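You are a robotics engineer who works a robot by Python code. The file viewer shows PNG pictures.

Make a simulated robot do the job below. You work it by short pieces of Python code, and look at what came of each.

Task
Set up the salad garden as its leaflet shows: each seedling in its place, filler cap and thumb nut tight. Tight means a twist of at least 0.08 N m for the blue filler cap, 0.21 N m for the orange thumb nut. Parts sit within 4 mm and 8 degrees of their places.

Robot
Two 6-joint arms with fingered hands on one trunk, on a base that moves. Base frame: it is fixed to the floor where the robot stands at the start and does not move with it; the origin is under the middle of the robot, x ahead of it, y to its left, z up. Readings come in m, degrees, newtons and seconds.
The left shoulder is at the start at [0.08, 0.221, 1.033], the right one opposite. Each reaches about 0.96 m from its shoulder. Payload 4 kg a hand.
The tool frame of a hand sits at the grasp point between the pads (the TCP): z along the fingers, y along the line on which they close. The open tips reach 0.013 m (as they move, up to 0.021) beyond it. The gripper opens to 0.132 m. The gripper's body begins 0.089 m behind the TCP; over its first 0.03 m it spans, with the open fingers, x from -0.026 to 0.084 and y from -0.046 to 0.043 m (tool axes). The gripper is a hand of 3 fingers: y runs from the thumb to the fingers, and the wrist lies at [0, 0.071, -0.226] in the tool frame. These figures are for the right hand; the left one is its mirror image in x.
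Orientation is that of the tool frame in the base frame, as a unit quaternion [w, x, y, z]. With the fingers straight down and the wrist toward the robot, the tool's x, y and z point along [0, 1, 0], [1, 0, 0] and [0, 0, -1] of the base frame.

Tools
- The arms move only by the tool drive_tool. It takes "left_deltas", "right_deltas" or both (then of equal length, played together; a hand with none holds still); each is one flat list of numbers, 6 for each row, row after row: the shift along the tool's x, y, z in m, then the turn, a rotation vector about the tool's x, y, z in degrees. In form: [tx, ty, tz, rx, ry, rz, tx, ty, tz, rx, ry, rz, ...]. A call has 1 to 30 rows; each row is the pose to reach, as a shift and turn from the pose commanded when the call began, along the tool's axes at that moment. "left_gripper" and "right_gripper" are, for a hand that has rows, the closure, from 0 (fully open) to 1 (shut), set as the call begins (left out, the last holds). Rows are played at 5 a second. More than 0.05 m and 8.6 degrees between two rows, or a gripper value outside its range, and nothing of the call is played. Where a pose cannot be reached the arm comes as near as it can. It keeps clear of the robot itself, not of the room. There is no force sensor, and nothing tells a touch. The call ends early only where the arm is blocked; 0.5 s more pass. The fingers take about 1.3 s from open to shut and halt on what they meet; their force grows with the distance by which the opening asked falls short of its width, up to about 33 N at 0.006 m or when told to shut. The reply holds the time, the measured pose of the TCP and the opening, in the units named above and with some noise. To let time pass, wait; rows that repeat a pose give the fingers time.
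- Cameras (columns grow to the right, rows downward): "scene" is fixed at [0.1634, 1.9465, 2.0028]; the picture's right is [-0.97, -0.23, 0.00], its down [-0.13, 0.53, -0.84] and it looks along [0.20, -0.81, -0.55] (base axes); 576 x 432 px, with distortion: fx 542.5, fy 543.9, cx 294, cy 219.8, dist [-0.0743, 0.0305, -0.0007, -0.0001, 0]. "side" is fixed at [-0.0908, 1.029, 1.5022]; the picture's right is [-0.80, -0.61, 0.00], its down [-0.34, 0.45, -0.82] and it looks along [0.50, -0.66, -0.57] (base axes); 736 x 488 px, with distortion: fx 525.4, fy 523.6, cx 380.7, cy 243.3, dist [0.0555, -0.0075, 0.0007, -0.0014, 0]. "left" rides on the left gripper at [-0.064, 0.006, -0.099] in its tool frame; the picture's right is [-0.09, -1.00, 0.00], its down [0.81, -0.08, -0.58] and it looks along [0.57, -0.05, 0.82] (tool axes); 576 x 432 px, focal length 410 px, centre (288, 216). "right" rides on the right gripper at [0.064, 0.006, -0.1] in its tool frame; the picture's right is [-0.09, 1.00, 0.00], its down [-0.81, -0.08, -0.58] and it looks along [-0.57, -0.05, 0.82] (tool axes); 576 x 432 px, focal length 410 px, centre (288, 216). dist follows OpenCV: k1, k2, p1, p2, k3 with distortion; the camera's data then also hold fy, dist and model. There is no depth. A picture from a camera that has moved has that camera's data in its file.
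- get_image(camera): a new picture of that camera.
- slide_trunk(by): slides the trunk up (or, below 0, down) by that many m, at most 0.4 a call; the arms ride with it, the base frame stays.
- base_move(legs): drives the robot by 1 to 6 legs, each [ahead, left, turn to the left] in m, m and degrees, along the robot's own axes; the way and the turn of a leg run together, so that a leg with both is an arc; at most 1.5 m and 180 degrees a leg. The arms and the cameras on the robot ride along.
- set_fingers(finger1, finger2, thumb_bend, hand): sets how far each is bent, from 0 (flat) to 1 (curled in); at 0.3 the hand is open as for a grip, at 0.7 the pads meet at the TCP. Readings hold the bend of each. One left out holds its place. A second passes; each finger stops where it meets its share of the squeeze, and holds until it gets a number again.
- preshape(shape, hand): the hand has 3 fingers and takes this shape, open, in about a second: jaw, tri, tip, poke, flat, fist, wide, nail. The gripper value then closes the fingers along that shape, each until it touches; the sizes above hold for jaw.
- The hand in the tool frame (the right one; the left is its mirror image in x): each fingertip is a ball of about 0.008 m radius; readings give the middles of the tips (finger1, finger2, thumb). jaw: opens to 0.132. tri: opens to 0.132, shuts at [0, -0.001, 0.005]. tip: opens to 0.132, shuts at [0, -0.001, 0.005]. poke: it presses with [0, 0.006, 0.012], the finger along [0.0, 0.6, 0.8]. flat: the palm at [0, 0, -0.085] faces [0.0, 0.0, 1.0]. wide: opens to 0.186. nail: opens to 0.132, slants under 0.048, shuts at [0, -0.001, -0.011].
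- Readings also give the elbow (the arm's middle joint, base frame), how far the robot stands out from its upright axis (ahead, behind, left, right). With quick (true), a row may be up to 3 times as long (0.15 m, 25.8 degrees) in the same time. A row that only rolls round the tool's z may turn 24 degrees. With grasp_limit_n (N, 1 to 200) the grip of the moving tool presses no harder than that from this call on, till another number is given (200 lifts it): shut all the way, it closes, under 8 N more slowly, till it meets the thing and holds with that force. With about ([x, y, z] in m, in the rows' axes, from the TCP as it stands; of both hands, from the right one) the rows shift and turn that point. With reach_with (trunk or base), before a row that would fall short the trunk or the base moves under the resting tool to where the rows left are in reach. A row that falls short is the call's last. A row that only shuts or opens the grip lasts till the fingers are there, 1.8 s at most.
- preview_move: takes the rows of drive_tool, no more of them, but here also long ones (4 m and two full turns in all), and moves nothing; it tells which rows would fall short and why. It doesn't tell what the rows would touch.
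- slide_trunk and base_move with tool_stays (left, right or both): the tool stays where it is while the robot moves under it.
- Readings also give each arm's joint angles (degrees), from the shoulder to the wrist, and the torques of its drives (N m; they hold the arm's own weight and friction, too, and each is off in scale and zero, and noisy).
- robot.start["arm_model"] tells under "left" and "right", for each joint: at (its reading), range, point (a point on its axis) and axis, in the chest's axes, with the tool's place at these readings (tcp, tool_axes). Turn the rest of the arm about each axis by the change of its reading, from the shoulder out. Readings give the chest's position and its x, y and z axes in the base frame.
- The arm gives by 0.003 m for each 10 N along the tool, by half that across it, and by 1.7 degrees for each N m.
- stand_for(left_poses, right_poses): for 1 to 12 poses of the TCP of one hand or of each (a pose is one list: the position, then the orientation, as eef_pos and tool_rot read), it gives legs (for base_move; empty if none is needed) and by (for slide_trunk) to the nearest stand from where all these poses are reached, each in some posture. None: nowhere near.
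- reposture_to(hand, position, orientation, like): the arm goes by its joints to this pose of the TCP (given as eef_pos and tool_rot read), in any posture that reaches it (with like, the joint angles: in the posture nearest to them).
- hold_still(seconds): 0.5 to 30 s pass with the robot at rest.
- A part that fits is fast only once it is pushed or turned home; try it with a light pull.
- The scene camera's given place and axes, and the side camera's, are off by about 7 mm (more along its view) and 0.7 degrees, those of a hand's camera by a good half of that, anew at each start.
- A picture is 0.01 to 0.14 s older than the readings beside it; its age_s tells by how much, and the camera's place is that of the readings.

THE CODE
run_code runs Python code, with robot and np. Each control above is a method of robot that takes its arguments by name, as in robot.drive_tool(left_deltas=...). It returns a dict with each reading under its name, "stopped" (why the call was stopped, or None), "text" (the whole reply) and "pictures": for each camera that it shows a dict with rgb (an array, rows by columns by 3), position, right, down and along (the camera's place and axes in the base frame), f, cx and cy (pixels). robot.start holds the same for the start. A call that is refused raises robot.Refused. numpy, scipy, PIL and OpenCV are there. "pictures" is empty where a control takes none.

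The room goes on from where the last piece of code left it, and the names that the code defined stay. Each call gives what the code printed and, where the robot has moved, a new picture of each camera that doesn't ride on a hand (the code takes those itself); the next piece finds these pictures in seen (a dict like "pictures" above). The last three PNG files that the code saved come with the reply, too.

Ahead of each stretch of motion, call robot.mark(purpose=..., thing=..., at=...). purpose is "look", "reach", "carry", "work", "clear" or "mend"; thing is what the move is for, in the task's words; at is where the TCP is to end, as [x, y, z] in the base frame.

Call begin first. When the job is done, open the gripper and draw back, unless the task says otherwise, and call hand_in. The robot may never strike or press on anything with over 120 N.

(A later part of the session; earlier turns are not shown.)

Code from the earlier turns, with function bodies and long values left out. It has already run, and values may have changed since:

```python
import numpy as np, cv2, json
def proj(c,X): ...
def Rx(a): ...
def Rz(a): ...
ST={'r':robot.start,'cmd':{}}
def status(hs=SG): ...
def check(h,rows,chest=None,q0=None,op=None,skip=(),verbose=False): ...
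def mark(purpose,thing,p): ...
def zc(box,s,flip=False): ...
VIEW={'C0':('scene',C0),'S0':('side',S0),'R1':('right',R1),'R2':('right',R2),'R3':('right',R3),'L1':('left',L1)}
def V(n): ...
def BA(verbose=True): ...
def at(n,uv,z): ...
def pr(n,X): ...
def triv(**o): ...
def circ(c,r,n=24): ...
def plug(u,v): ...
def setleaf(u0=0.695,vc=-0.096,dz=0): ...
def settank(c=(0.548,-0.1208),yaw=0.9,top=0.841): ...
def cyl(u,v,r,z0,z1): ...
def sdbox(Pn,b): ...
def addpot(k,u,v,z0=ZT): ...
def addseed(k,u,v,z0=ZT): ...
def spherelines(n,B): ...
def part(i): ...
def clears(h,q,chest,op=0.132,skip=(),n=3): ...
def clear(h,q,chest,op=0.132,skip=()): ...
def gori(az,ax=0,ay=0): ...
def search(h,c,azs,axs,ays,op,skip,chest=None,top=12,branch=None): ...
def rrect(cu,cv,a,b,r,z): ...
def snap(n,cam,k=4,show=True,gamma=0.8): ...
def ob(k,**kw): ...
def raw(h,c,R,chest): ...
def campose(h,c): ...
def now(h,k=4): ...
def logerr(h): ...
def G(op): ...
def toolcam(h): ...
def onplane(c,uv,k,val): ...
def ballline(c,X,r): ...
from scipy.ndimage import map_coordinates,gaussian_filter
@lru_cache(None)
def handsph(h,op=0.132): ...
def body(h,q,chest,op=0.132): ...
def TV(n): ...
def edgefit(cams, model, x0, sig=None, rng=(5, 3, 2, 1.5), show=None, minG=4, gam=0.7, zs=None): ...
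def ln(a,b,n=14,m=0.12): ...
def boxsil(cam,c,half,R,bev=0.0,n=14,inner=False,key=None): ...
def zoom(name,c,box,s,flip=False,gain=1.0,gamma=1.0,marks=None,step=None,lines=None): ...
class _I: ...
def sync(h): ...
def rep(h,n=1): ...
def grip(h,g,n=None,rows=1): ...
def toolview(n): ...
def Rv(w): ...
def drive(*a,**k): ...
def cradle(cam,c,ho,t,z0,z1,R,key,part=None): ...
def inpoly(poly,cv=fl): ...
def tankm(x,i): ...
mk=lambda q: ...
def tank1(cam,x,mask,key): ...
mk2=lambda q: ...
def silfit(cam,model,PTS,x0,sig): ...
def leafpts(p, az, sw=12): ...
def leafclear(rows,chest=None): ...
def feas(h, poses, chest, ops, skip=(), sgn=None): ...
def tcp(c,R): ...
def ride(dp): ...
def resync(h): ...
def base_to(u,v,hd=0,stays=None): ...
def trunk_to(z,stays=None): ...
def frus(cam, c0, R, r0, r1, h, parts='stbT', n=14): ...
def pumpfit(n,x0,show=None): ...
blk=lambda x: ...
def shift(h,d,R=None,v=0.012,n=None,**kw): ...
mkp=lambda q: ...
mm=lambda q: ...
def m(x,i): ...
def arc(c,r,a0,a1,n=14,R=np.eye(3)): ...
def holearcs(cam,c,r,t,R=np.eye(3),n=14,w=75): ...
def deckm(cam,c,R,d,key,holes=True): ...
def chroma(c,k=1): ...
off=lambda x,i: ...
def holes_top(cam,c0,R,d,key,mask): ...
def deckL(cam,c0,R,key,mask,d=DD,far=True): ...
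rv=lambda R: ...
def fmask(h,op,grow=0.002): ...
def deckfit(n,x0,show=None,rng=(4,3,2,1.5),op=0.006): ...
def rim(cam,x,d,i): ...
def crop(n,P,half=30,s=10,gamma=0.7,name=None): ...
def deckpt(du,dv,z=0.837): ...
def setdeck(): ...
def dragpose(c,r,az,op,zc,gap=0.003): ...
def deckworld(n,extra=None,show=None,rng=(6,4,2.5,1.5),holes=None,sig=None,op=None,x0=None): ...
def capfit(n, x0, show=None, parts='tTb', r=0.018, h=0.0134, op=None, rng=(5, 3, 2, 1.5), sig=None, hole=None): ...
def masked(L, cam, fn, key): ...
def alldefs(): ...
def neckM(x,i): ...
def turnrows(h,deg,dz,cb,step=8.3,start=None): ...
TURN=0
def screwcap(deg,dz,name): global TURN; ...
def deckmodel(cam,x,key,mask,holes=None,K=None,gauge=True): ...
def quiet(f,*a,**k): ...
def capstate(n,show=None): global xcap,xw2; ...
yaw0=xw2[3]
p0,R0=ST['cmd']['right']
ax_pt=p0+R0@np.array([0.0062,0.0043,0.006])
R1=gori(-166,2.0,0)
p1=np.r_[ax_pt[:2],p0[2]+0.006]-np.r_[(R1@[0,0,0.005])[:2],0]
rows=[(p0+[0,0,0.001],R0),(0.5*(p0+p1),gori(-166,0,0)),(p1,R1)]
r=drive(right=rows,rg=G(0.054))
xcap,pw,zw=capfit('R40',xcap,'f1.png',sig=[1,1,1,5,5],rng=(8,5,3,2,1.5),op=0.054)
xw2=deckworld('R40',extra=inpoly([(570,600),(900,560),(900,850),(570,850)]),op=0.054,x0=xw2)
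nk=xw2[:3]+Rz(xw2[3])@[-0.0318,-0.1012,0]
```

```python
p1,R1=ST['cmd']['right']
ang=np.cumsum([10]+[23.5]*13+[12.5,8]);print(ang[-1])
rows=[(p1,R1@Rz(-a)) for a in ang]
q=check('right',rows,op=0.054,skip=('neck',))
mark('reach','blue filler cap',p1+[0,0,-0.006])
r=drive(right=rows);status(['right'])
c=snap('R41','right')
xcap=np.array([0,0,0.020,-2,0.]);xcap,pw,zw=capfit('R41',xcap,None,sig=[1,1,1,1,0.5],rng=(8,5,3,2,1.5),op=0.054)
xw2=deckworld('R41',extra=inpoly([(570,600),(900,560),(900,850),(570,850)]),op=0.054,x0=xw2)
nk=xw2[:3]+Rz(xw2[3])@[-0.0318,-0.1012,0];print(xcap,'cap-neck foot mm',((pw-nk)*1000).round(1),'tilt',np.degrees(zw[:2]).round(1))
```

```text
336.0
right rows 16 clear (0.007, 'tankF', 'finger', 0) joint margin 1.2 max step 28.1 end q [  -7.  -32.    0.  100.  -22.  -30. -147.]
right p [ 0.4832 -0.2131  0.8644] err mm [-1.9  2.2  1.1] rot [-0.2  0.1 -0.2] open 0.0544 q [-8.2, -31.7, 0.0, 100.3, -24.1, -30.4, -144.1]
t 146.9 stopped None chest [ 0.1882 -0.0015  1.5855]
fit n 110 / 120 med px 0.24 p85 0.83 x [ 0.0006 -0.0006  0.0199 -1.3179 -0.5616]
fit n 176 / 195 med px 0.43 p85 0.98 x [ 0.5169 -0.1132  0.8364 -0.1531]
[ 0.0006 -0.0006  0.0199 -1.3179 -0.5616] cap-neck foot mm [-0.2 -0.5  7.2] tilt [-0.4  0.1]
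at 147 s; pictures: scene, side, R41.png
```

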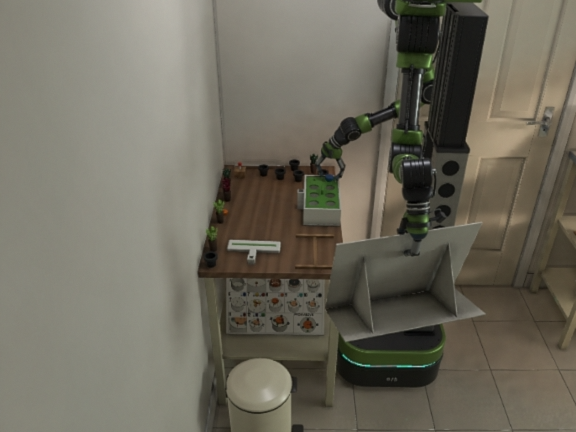

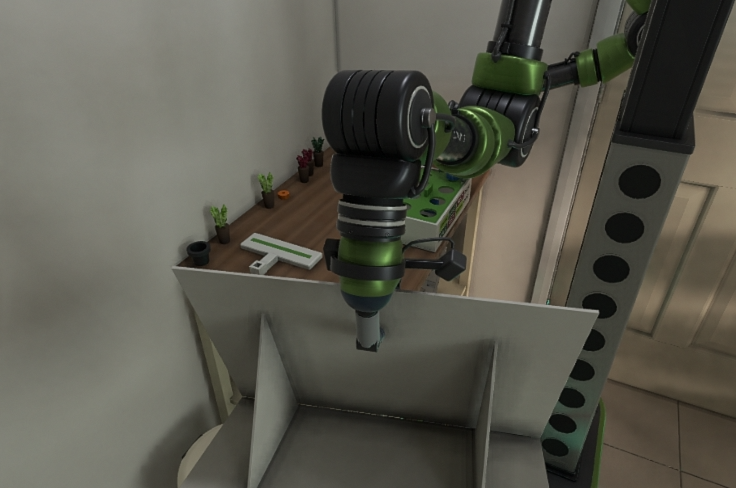

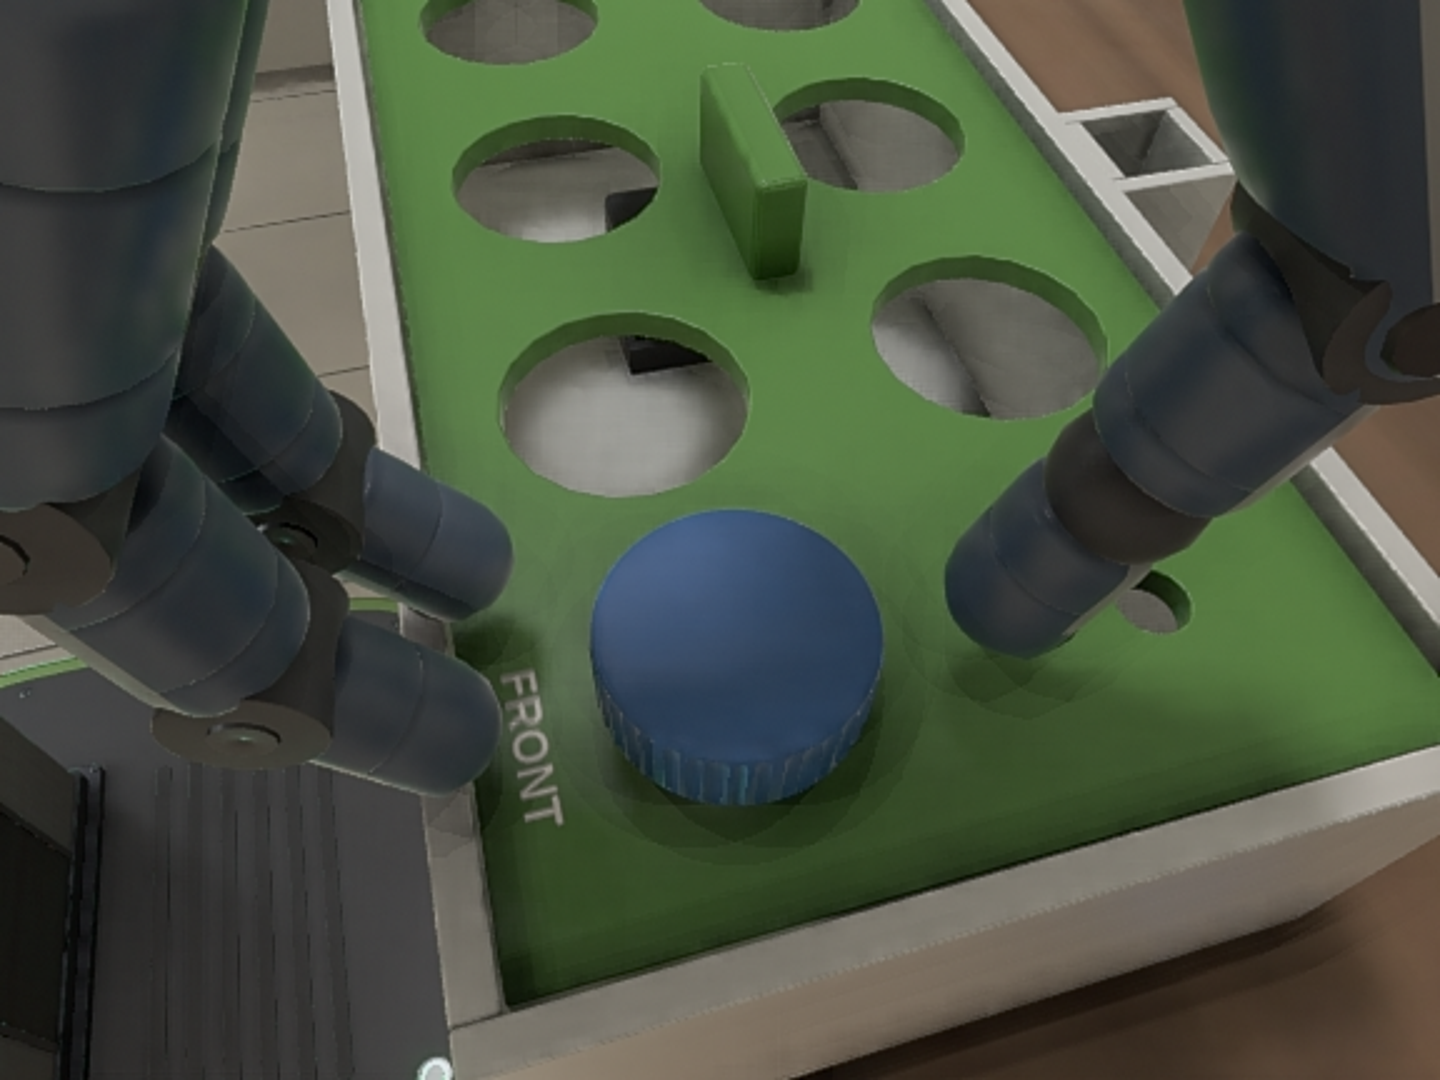

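```python
p1,R1=ST['cmd']['right'];R2=gori(170,-0.8,0)
capc=p1+R1@[0.0006,-0.0006,0.011]
p2=np.r_[capc[:2],p1[2]-0.0065]-np.r_[(R2@[0,0,0.005])[:2],0]
r=drive(right=[(0.5*(p1+p2),gori(170,0.5,0)),(p2,R2)],rg=G(0.044))
r=grip('right',1.0,10);status(['right'])
snap('R42','right',show=False)
capm=inpoly([(540,650),(600,520),(720,500),(830,540),(900,650),(880,760),(800,838),(720,845),(610,800)])
xcap=np.array([0.0005,0,0.0135,0.8,0]);capstate('R42')
def knurl(n,x):
    tv=toolview(n);R=Rx(180)@Rv([x[3],x[4],0]);a=np.radians(np.arange(-45,45,0.25));im=np.asarray(tv['rgb'],float).sum(2);o=[]
    for z in np.linspace(0.002,0.009,8):
        P=np.c_[0.018*np.cos(a),0.018*np.sin(a),np.full(len(a),z)]@R.T+x[:3];q=proj(tv,P);o.append(map_coordinates(im,[q[:,1],q[:,0]],order=3))
    o=np.mean(o,0);return o-gaussian_filter(o,14)
KN={'R42':knurl('R42',xcap)}
CB=np.r_[xcap[:2],0.007];yaw0=xw2[3]
mark('work','blue filler cap',ST['cmd']['right'][0])
for dg,nm in ((30,'R43'),(30,'R44'),(30,'R45')):
    screwcap(dg,-0.00025,nm);KN[nm]=knurl(nm,xcap)
    a,b=list(KN.values())[-2:];cr=[np.corrcoef(a[30:-30],np.roll(b,k)[30:-30])[0,1] for k in range(-20,21)];print('knurl shift',(np.argmax(cr)-20)/4,np.round(max(cr),2))
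    if abs(xw2[3]-yaw0)>1.2 or abs(np.argmax(cr)-20)>7: print('stop');break
```

```text
opening 0.0296 tips [[0.0127, 0.0219, 0.0055], [-0.0121, 0.022, 0.005], [0.0007, -0.0221, 0.004]]
right p [ 0.4855 -0.2163  0.8572] err mm [-0.5 -0.3  0.4] rot [-0.  -0.2 -0.3] open 0.0296 q [-7.3, -30.0, 0.0, 98.8, -21.2, -32.6, -147.7]
t 149.4 stopped None chest [ 0.1886 -0.0026  1.5868]
fit n 156 / 169 med px 0.48 p85 0.92 x [ 0.5172 -0.1133  0.8374 -0.1813]
R42 cap in tool [-0.0013  0.0014  0.0136 -4.8672  4.2687] cap-neck foot mm [-0.5  0.1  6.8] tilt [ 4.6 -5.2]
turn 366 tips [[0.0127, 0.0219, 0.0055], [-0.0122, 0.0213, 0.0047], [0.0007, -0.0221, 0.004]] tq [-1.28, -0.83, 2.25, 6.13, -0.52, -0.06, -0.19]
right p [ 0.4842 -0.2159  0.8569] err mm [-1.   0.5  0.3] rot [ 0.2 -0.1 -0.1] open 0.029 q [-16.8, -27.1, 0.0, 97.3, -40.9, -54.2, -102.5]
t 150.9 stopped None chest [ 0.1884 -0.0027  1.5869]
fit n 119 / 130 med px 0.24 p85 0.68 x [ 0.517  -0.1131  0.8362 -0.0401]
R43 cap in tool [-0.0015  0.0006  0.0137  0.3087  3.3413] cap-neck foot mm [ 0.3 -0.1  6.3] tilt [-1.8 -3. ]
knurl shift -1.25 0.64
turn 396 tips [[0.0127, 0.0219, 0.0055], [-0.0122, 0.0213, 0.0047], [0.0007, -0.0221, 0.004]] tq [-0.5, -1.34, 2.06, 5.95, -0.19, -0.52, -0.36]
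right p [ 0.4847 -0.216   0.8566] err mm [0.6 0.3 0.3] rot [-0.1 -0.   0. ] open 0.029 q [-20.0, -22.6, 0.0, 94.5, -40.6, -76.3, -78.0]
t 152.4 stopped None chest [ 0.189  -0.0027  1.5869]
fit n 108 / 108 med px 0.27 p85 0.63 x [ 0.5172 -0.1143  0.8372 -0.2502]
R44 cap in tool [-0.0015  0.0003  0.0129  0.9724  3.9576] cap-neck foot mm [ 0.4 -0.4  6.6] tilt [-3.7 -1.1]
knurl shift 0.0 0.6
turn 426 tips [[0.0115, 0.0212, 0.0044], [-0.0122, 0.0213, 0.0047], [0.0007, -0.0221, 0.004]] tq [-1.21, 1.72, 1.72, 6.12, 0.32, -0.66, -0.48]
right p [ 0.483  -0.2161  0.8562] err mm [-0.3 -0.3  0.1] rot [-0.3 -0.3 -0.2] open 0.029 q [-18.1, -17.9, 0.0, 91.2, -34.0, -93.7, -57.2]
t 153.8 stopped None chest [ 0.1891 -0.0022  1.5874]
fit n 86 / 87 med px 0.23 p85 0.66 x [ 0.5173 -0.112   0.8371 -0.229 ]
R45 cap in tool [-0.0017  0.0002  0.013   0.8126  3.5083] cap-neck foot mm [ 0.4 -0.8  6.1] tilt [-3.8  0.7]
knurl shift -0.25 0.64
at 154 s; pictures: scene, side, R43.png, R44.png, R45.png
```

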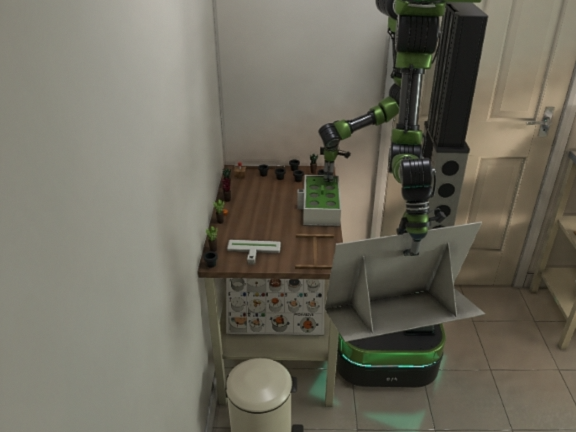

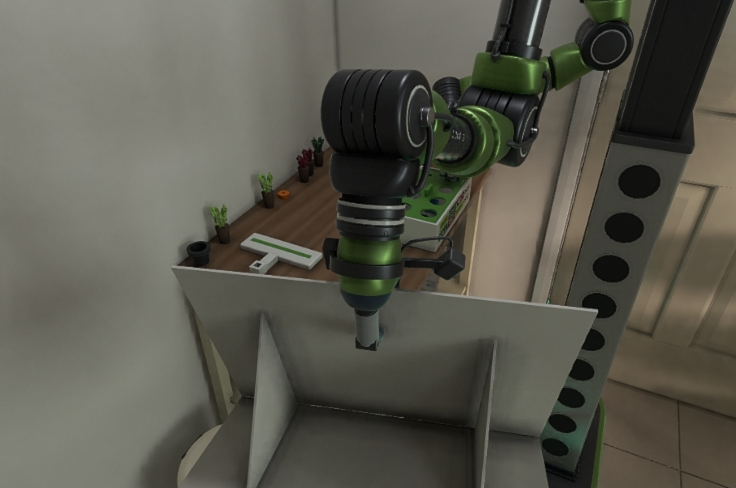

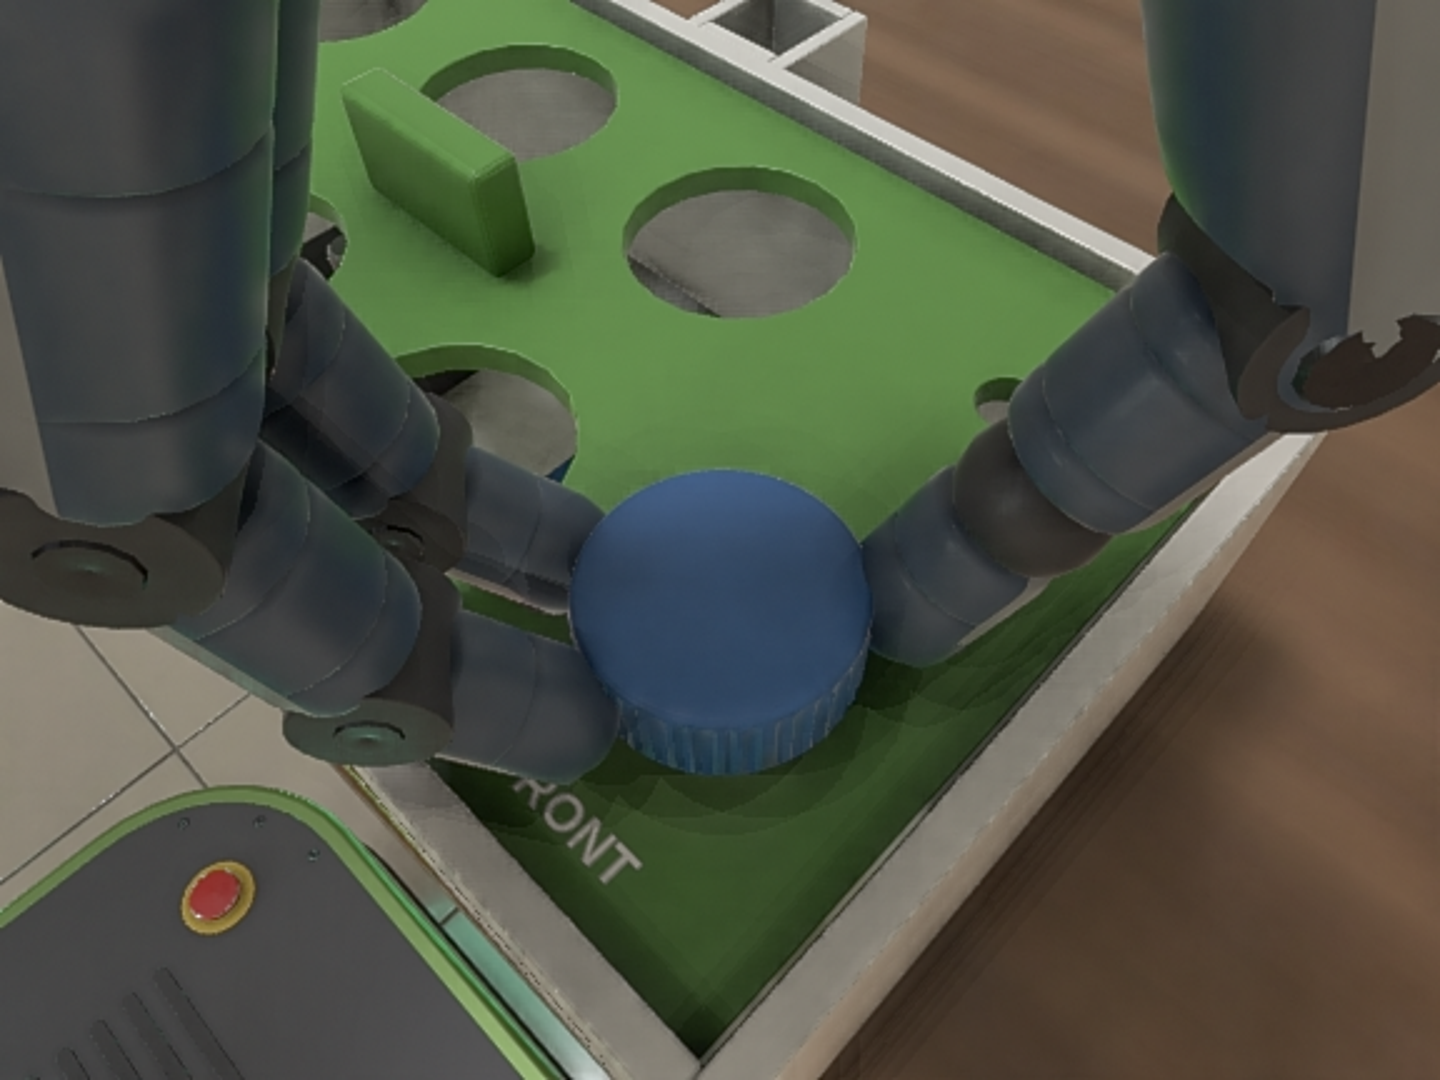

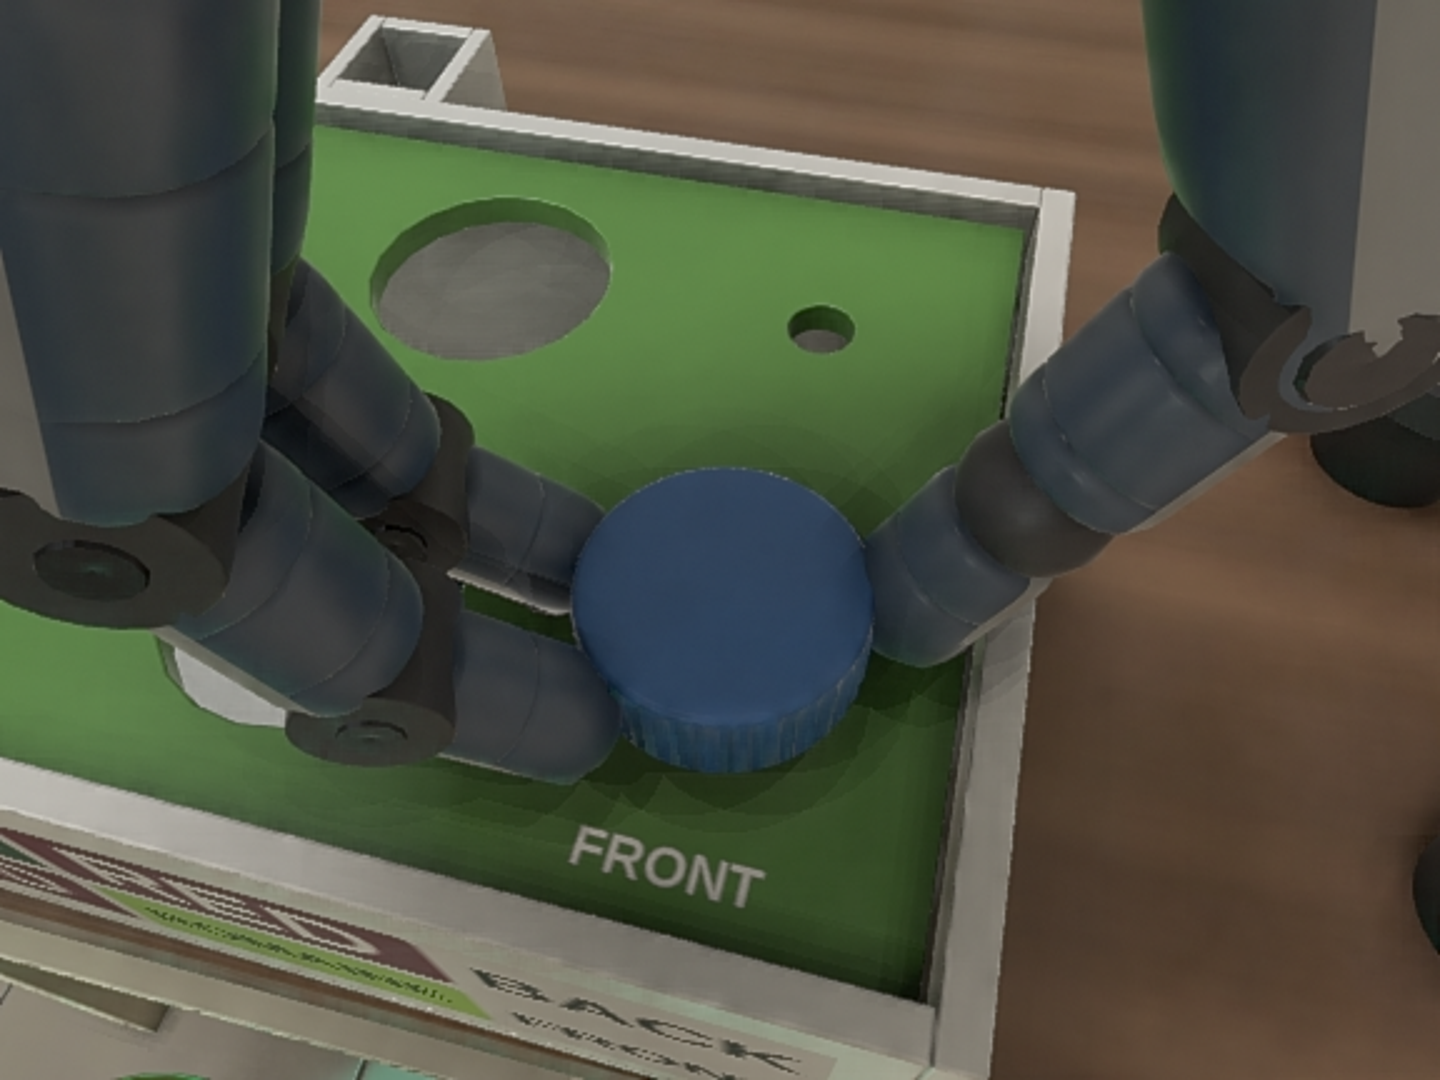

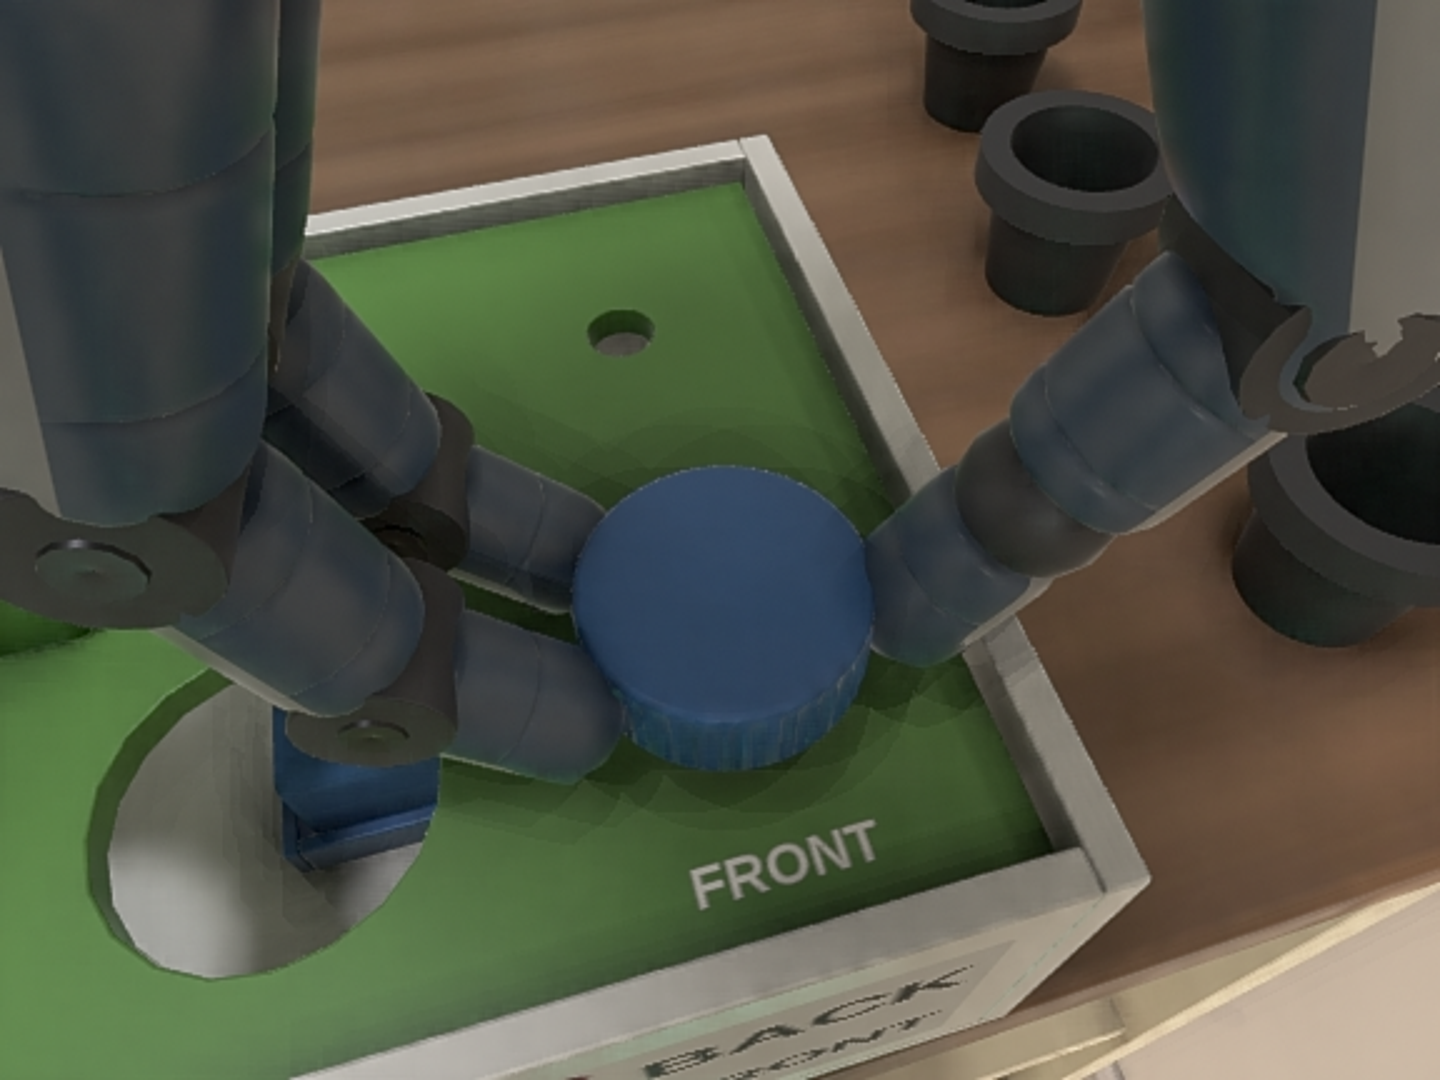

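```python
k_=KN['R45'];F_=np.abs(np.fft.rfft(k_*np.hanning(len(k_)),4096));print('knurl period',0.25*4096/F_.argmax())
CB=np.r_[xcap[:2],0.007]
def capsteps(steps):
    for dg,nm in steps:
        screwcap(dg,-0.0003*dg/35,nm);KN[nm]=knurl(nm,xcap)
        a,b=list(KN.values())[-2:];cr=[np.corrcoef(a[30:-30],np.roll(b,k)[30:-30])[0,1] for k in range(-20,21)];print('knurl shift',(np.argmax(cr)-20)/4,np.round(max(cr),2))
        if abs(xw2[3]-yaw0)>1.2 or abs(np.argmax(cr)-20)>7: print('stop');break
capsteps(((35,'R46'),(35,'R47'),(35,'R48')))
```

```text
knurl period 9.142857142857142
turn 461 tips [[0.0115, 0.0212, 0.0044], [-0.0122, 0.0213, 0.0047], [0.0007, -0.0221, 0.004]] tq [-1.94, 3.86, 1.71, 5.25, 0.89, -0.49, -0.54]
right p [ 0.4829 -0.2149  0.8564] err mm [-0.6 -0.1  0.6] rot [-0.2 -0.  -0. ] open 0.0289 q [-12.0, -13.6, 0.0, 87.7, -21.1, -107.3, -32.8]
t 155.3 stopped None chest [ 0.1889 -0.0025  1.5874]
fit n 55 / 56 med px 0.22 p85 0.72 x [ 0.5164 -0.114   0.8367 -0.1037]
R46 cap in tool [-0.002   0.0002  0.013   1.0479  3.5125] cap-neck foot mm [ 0.2 -1.3  5.7] tilt [-2.4  2.9]
knurl shift -0.5 0.57
turn 496 tips [[0.0115, 0.0212, 0.0044], [-0.0122, 0.0213, 0.0047], [0.0007, -0.0221, 0.004]] tq [-1.09, 5.77, 1.68, 6.87, 0.51, -0.48, -0.41]
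right p [ 0.483  -0.2146  0.8568] err mm [-1.3 -0.5  1.3] rot [ 0.1  0.2 -0. ] open 0.0289 q [-3.7, -11.5, 0.0, 85.9, -3.8, -113.6, -6.2]
t 157.0 stopped None chest [ 0.1886 -0.0024  1.5873]
fit n 43 / 43 med px 0.24 p85 0.46 x [ 0.5168 -0.1142  0.8369 -0.2664]
R47 cap in tool [-0.0012  0.0005  0.0126  0.2171 -1.0468] cap-neck foot mm [-0.3 -0.5  6.9] tilt [-0.3 -1.4]
knurl shift -0.25 0.79
turn 531 tips [[0.0115, 0.0212, 0.0044], [-0.0122, 0.0213, 0.0047], [0.0007, -0.0221, 0.004]] tq [-1.39, 4.92, 1.91, 7.31, 0.86, -0.07, -0.29]
right p [ 0.4834 -0.2139  0.8561] err mm [-2.   0.2  0.9] rot [-0.2  0.2  0.1] open 0.0291 q [4.1, -12.1, 0.0, 86.2, 14.1, -111.1, 22.1]
t 158.6 stopped None chest [ 0.1878 -0.0034  1.5869]
fit n 55 / 55 med px 0.21 p85 0.65 x [ 0.5153 -0.1136  0.837  -0.4311]
R48 cap in tool [-0.0018  0.0006  0.0133 -0.8391  0.6908] cap-neck foot mm [-0.6 -1.   5.3] tilt [-0.9  1.5]
knurl shift -1.25 0.84
at 159 s; pictures: scene, side, R46.png, R47.png, R48.png
```

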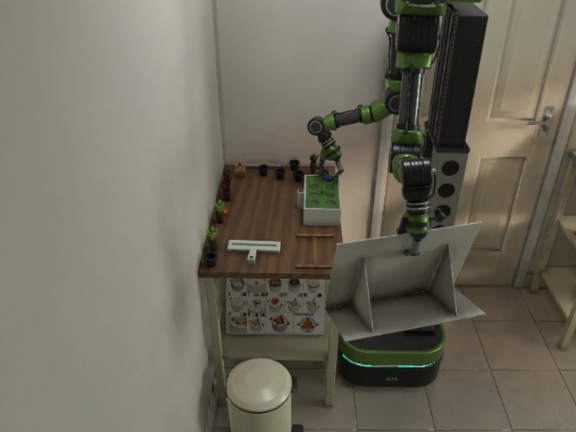

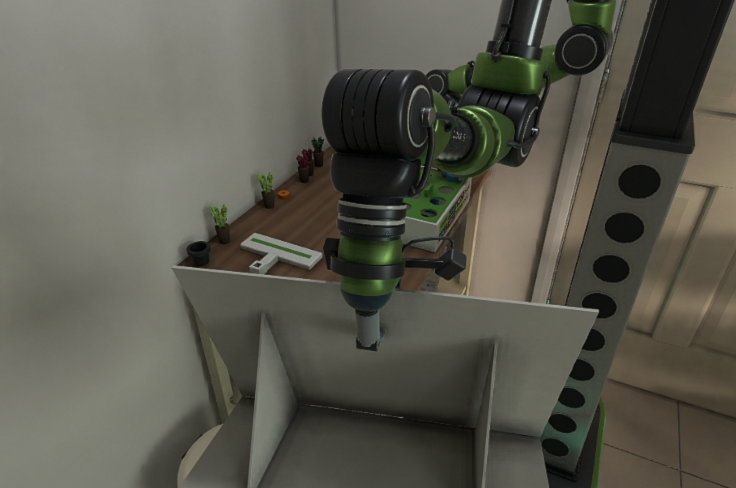

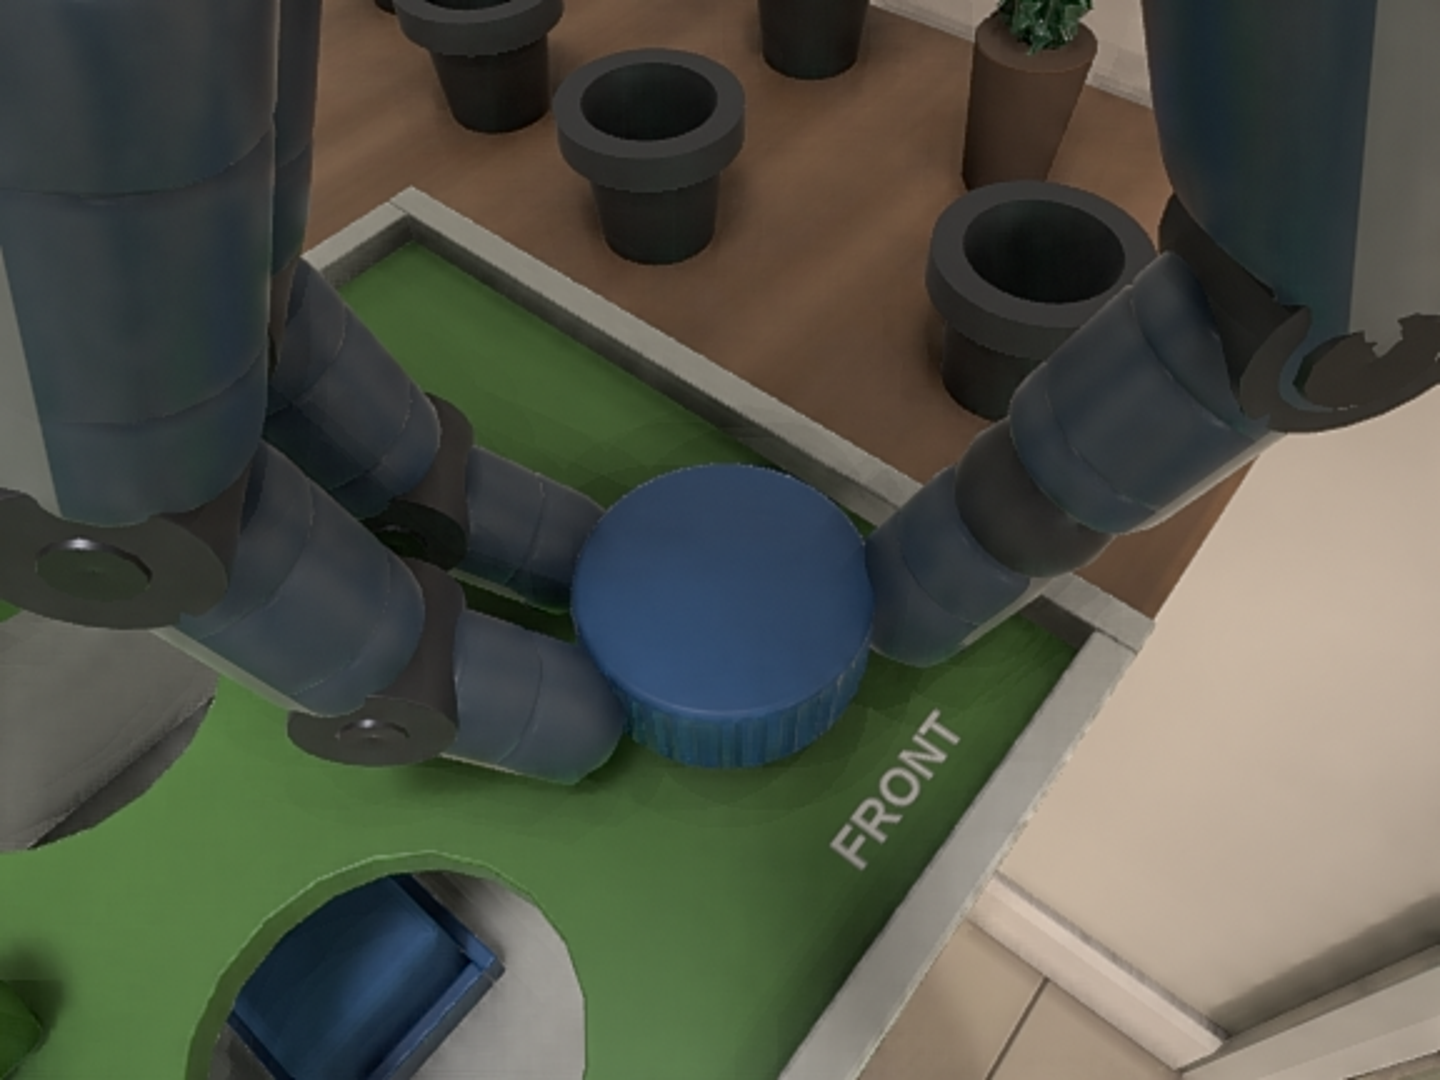

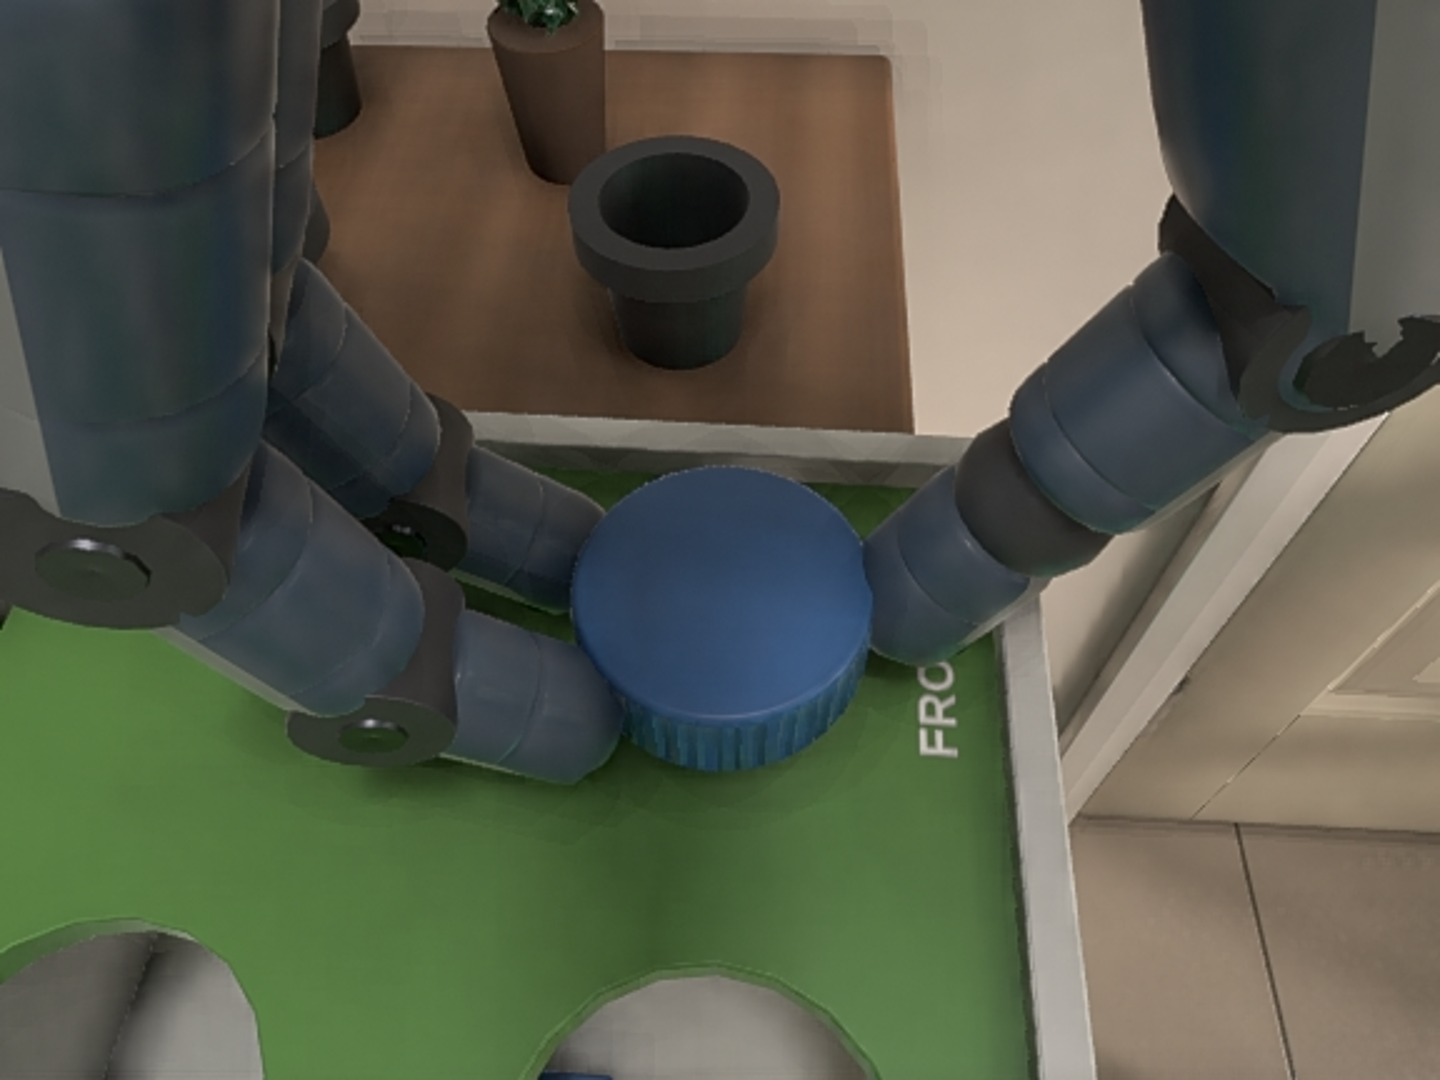

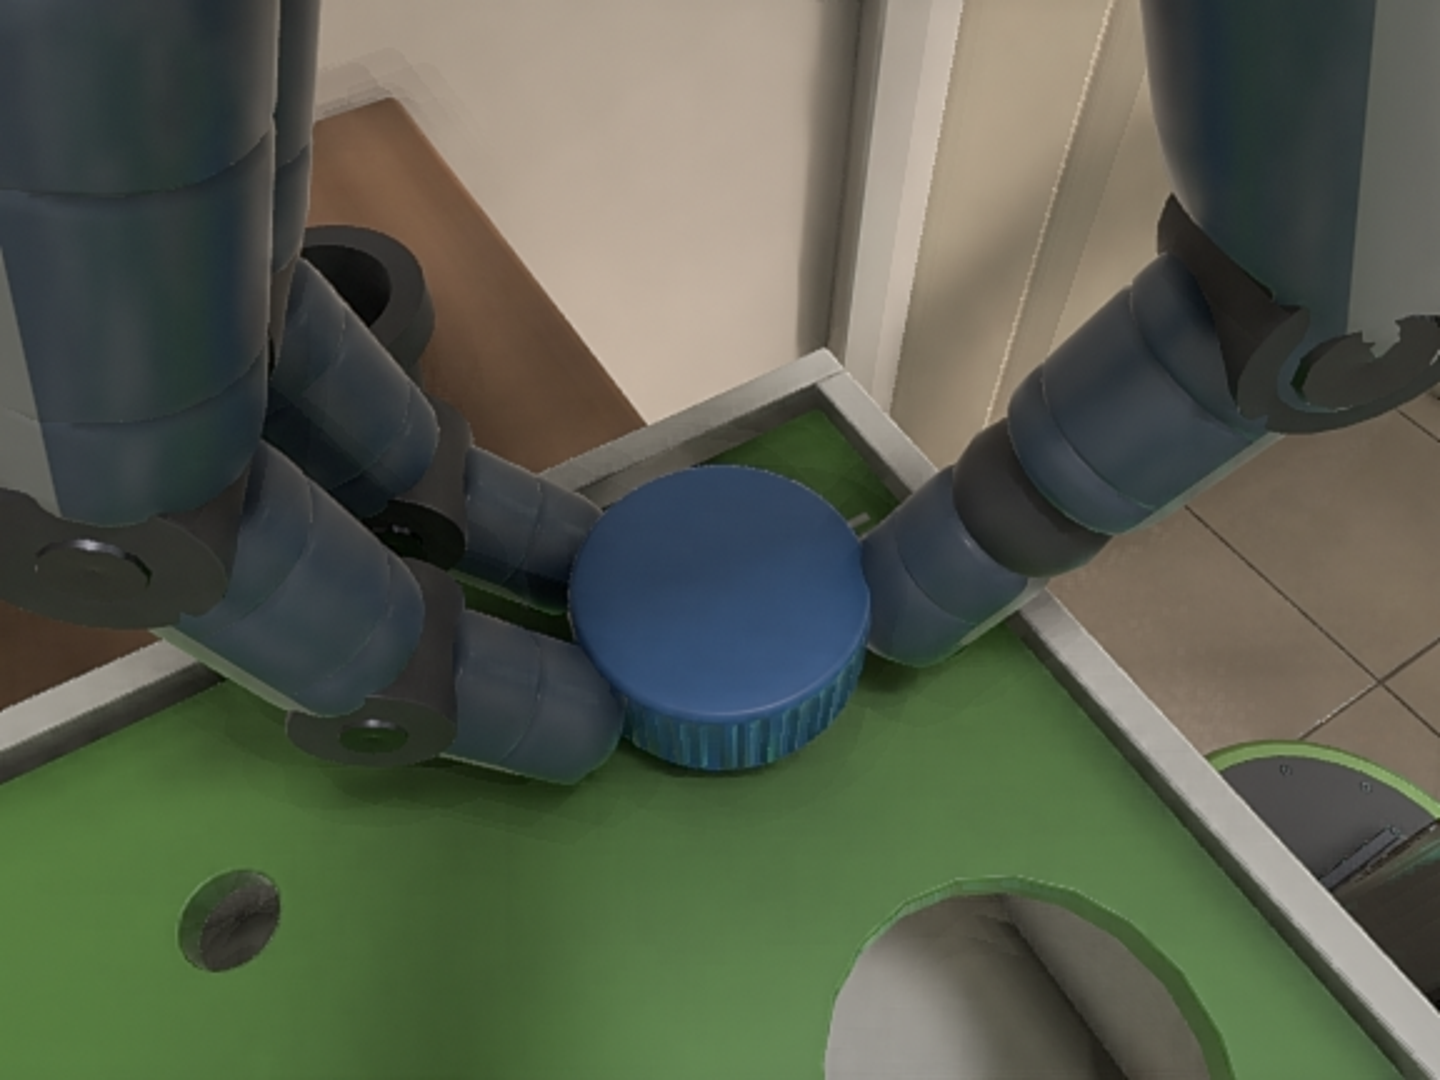

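```python
def screwcap(deg,dz,name):
    global TURN
    r=drive(right=turnrows('right',deg,dz,CB));TURN+=deg
    print('turn',TURN,'tips',r['right_fingertips'],'tq',r['right_joint torques'][4:],'q',r['right_joint angles'][4:])
    snap(name,'right',show=False);return capstate(name)
def showv(n,gamma=0.8,s=2.0): zoom(n+'.png',VIEW[n][1],(0,0,576,432),s,flip=True,gamma=gamma)
capsteps(((31.5,'R49'),(31.5,'R50'),(31.5,'R51'),(31.5,'R52')))
showv(list(KN)[-1])
```

```text
turn 562.5 tips [[0.0114, 0.0188, 0.0047], [-0.0122, 0.0228, 0.0046], [0.0007, -0.0221, 0.004]] tq [-0.18, -0.44, 0.16] q [27.7, -102.0, 44.8]
fit n 55 / 56 med px 0.53 p85 1.08 x [ 0.5164 -0.1144  0.8362 -0.37  ]
R49 cap in tool [-0.001   0.0014  0.0093 -3.2756  4.8486] cap-neck foot mm [3.  0.2 9.8] tilt [1.9 6.1]
knurl shift 1.25 0.15
turn 594.0 tips [[0.0115, 0.018, 0.0044], [-0.0119, 0.0225, 0.0064], [0.0007, -0.0221, 0.004]] tq [-0.02, -0.63, 0.53] q [37.1, -87.2, 65.7]
fit n 39 / 48 med px 0.23 p85 0.71 x [ 0.5153 -0.1136  0.8378 -0.7541]
R50 cap in tool [0.0003 0.0015 0.0055 0.2579 6.1028] cap-neck foot mm [ 5.3 -0.6 12.2] tilt [6.1 0.8]
knurl shift -4.75 0.64
stop
at 162 s; pictures: scene, side, R50.png
```

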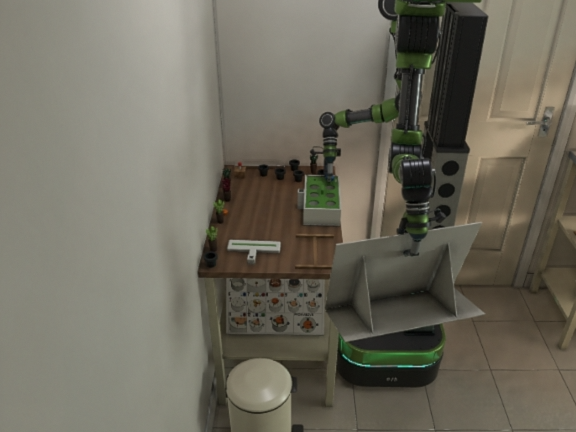

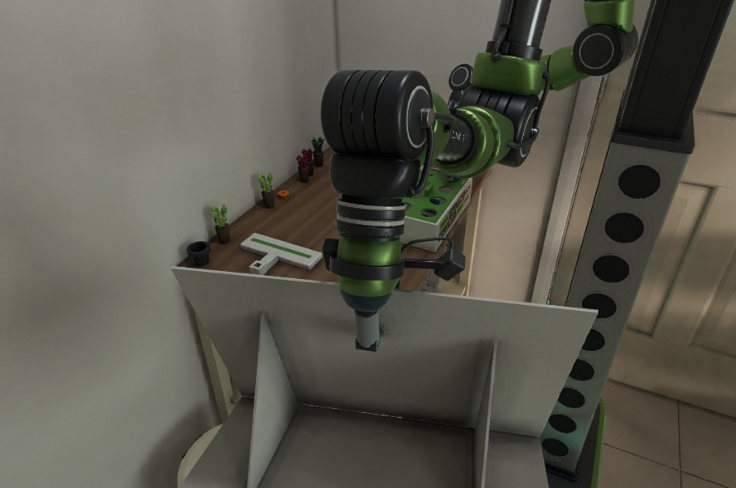

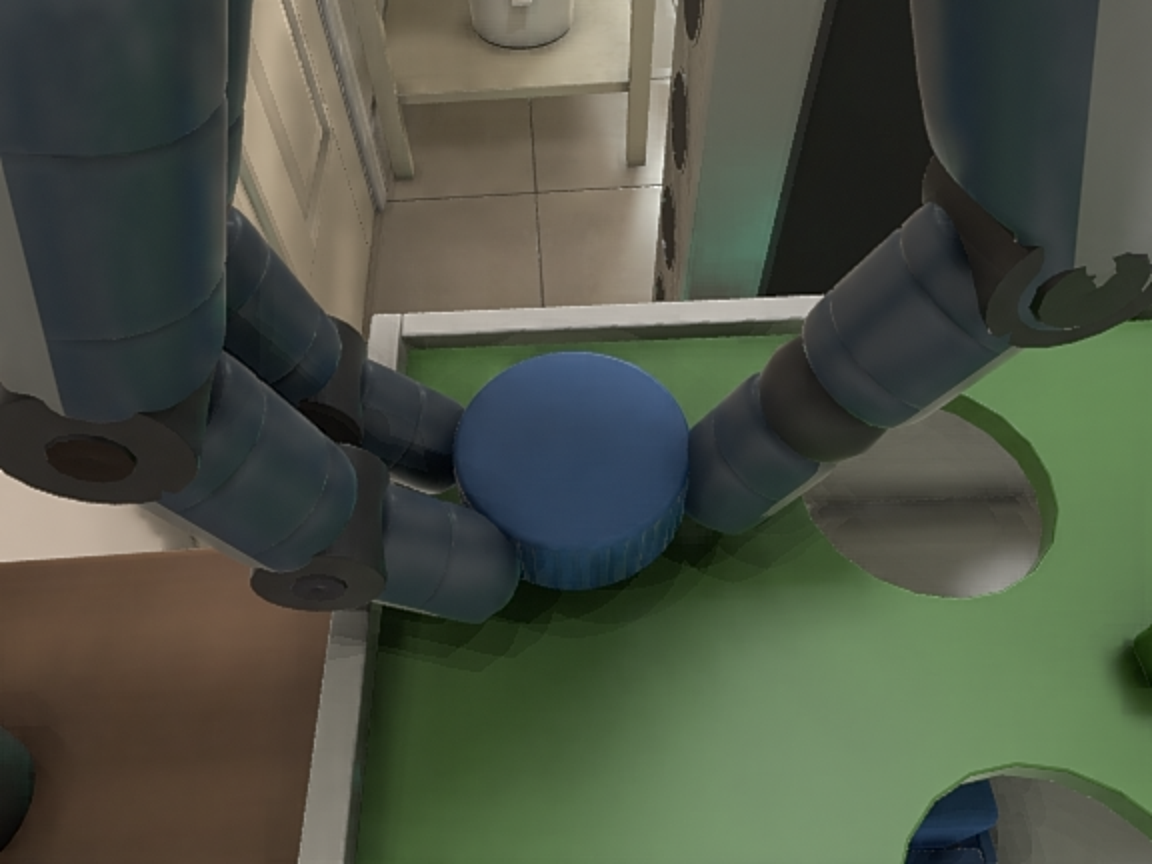

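```python
XS={}
for n,x0 in (('R48',[-0.0018,0.0006,0.0133,0.8,0]),('R49',[-0.004,0.0012,0.0133,0.8,0]),('R50',[-0.005,0.001,0.0133,0.8,0])):
    x,pw,zw=capfit(n,np.array(x0),'f_'+n+'.png',sig=[0.002,0.001,0.0005,0.5,0.5],rng=(8,5,3,2,1.5),op=0.03);XS[n]=x
    d_=quiet(deckworld,n,extra=capm,op=0.03,x0=np.array([0.516,-0.1138,0.837,-0.3]),rng=(6,4,3,2,1.5),sig=[0.003,0.003,0.001,3]);nk=d_[:3]+Rz(d_[3])@[-0.0318,-0.1012,0]
    print(n,((pw-nk)*1000).round(1),np.degrees(zw[:2]).round(1),d_)
ks=[knurl(n,XS[n]) for n in XS]
for a,b in zip(ks,ks[1:]):
    cr=[np.corrcoef(a[120:-30],np.roll(b,k)[120:-30])[0,1] for k in range(-20,21)];print('knurl shift',(np.argmax(cr)-20)/4,np.round(max(cr),2))
```

```text
fit n 89 / 91 med px 0.22 p85 0.8 x [-0.001   0.0008  0.0121  1.0612 -2.3356]
R48 [-0.1 -0.3  6.5] [-0.4 -2.1] [ 0.5153 -0.1136  0.837  -0.4308]
fit n 93 / 97 med px 0.26 p85 0.71 x [-0.0038  0.0009  0.0119  1.4578 -2.3247]
R49 [ 0.4 -0.9  7.3] [-1.5 -1.8] [ 0.5164 -0.1144  0.8362 -0.3685]
fit n 90 / 96 med px 0.3 p85 0.66 x [-0.0055  0.0008  0.0123  1.1724 -0.9329]
R50 [-0.5 -0.2  5.4] [-0.9 -0.4] [ 0.5153 -0.1135  0.8378 -0.7344]
knurl shift 1.75 0.29
knurl shift 5.0 0.57
at 162 s; pictures: f_R48.png, f_R49.png, f_R50.png
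```

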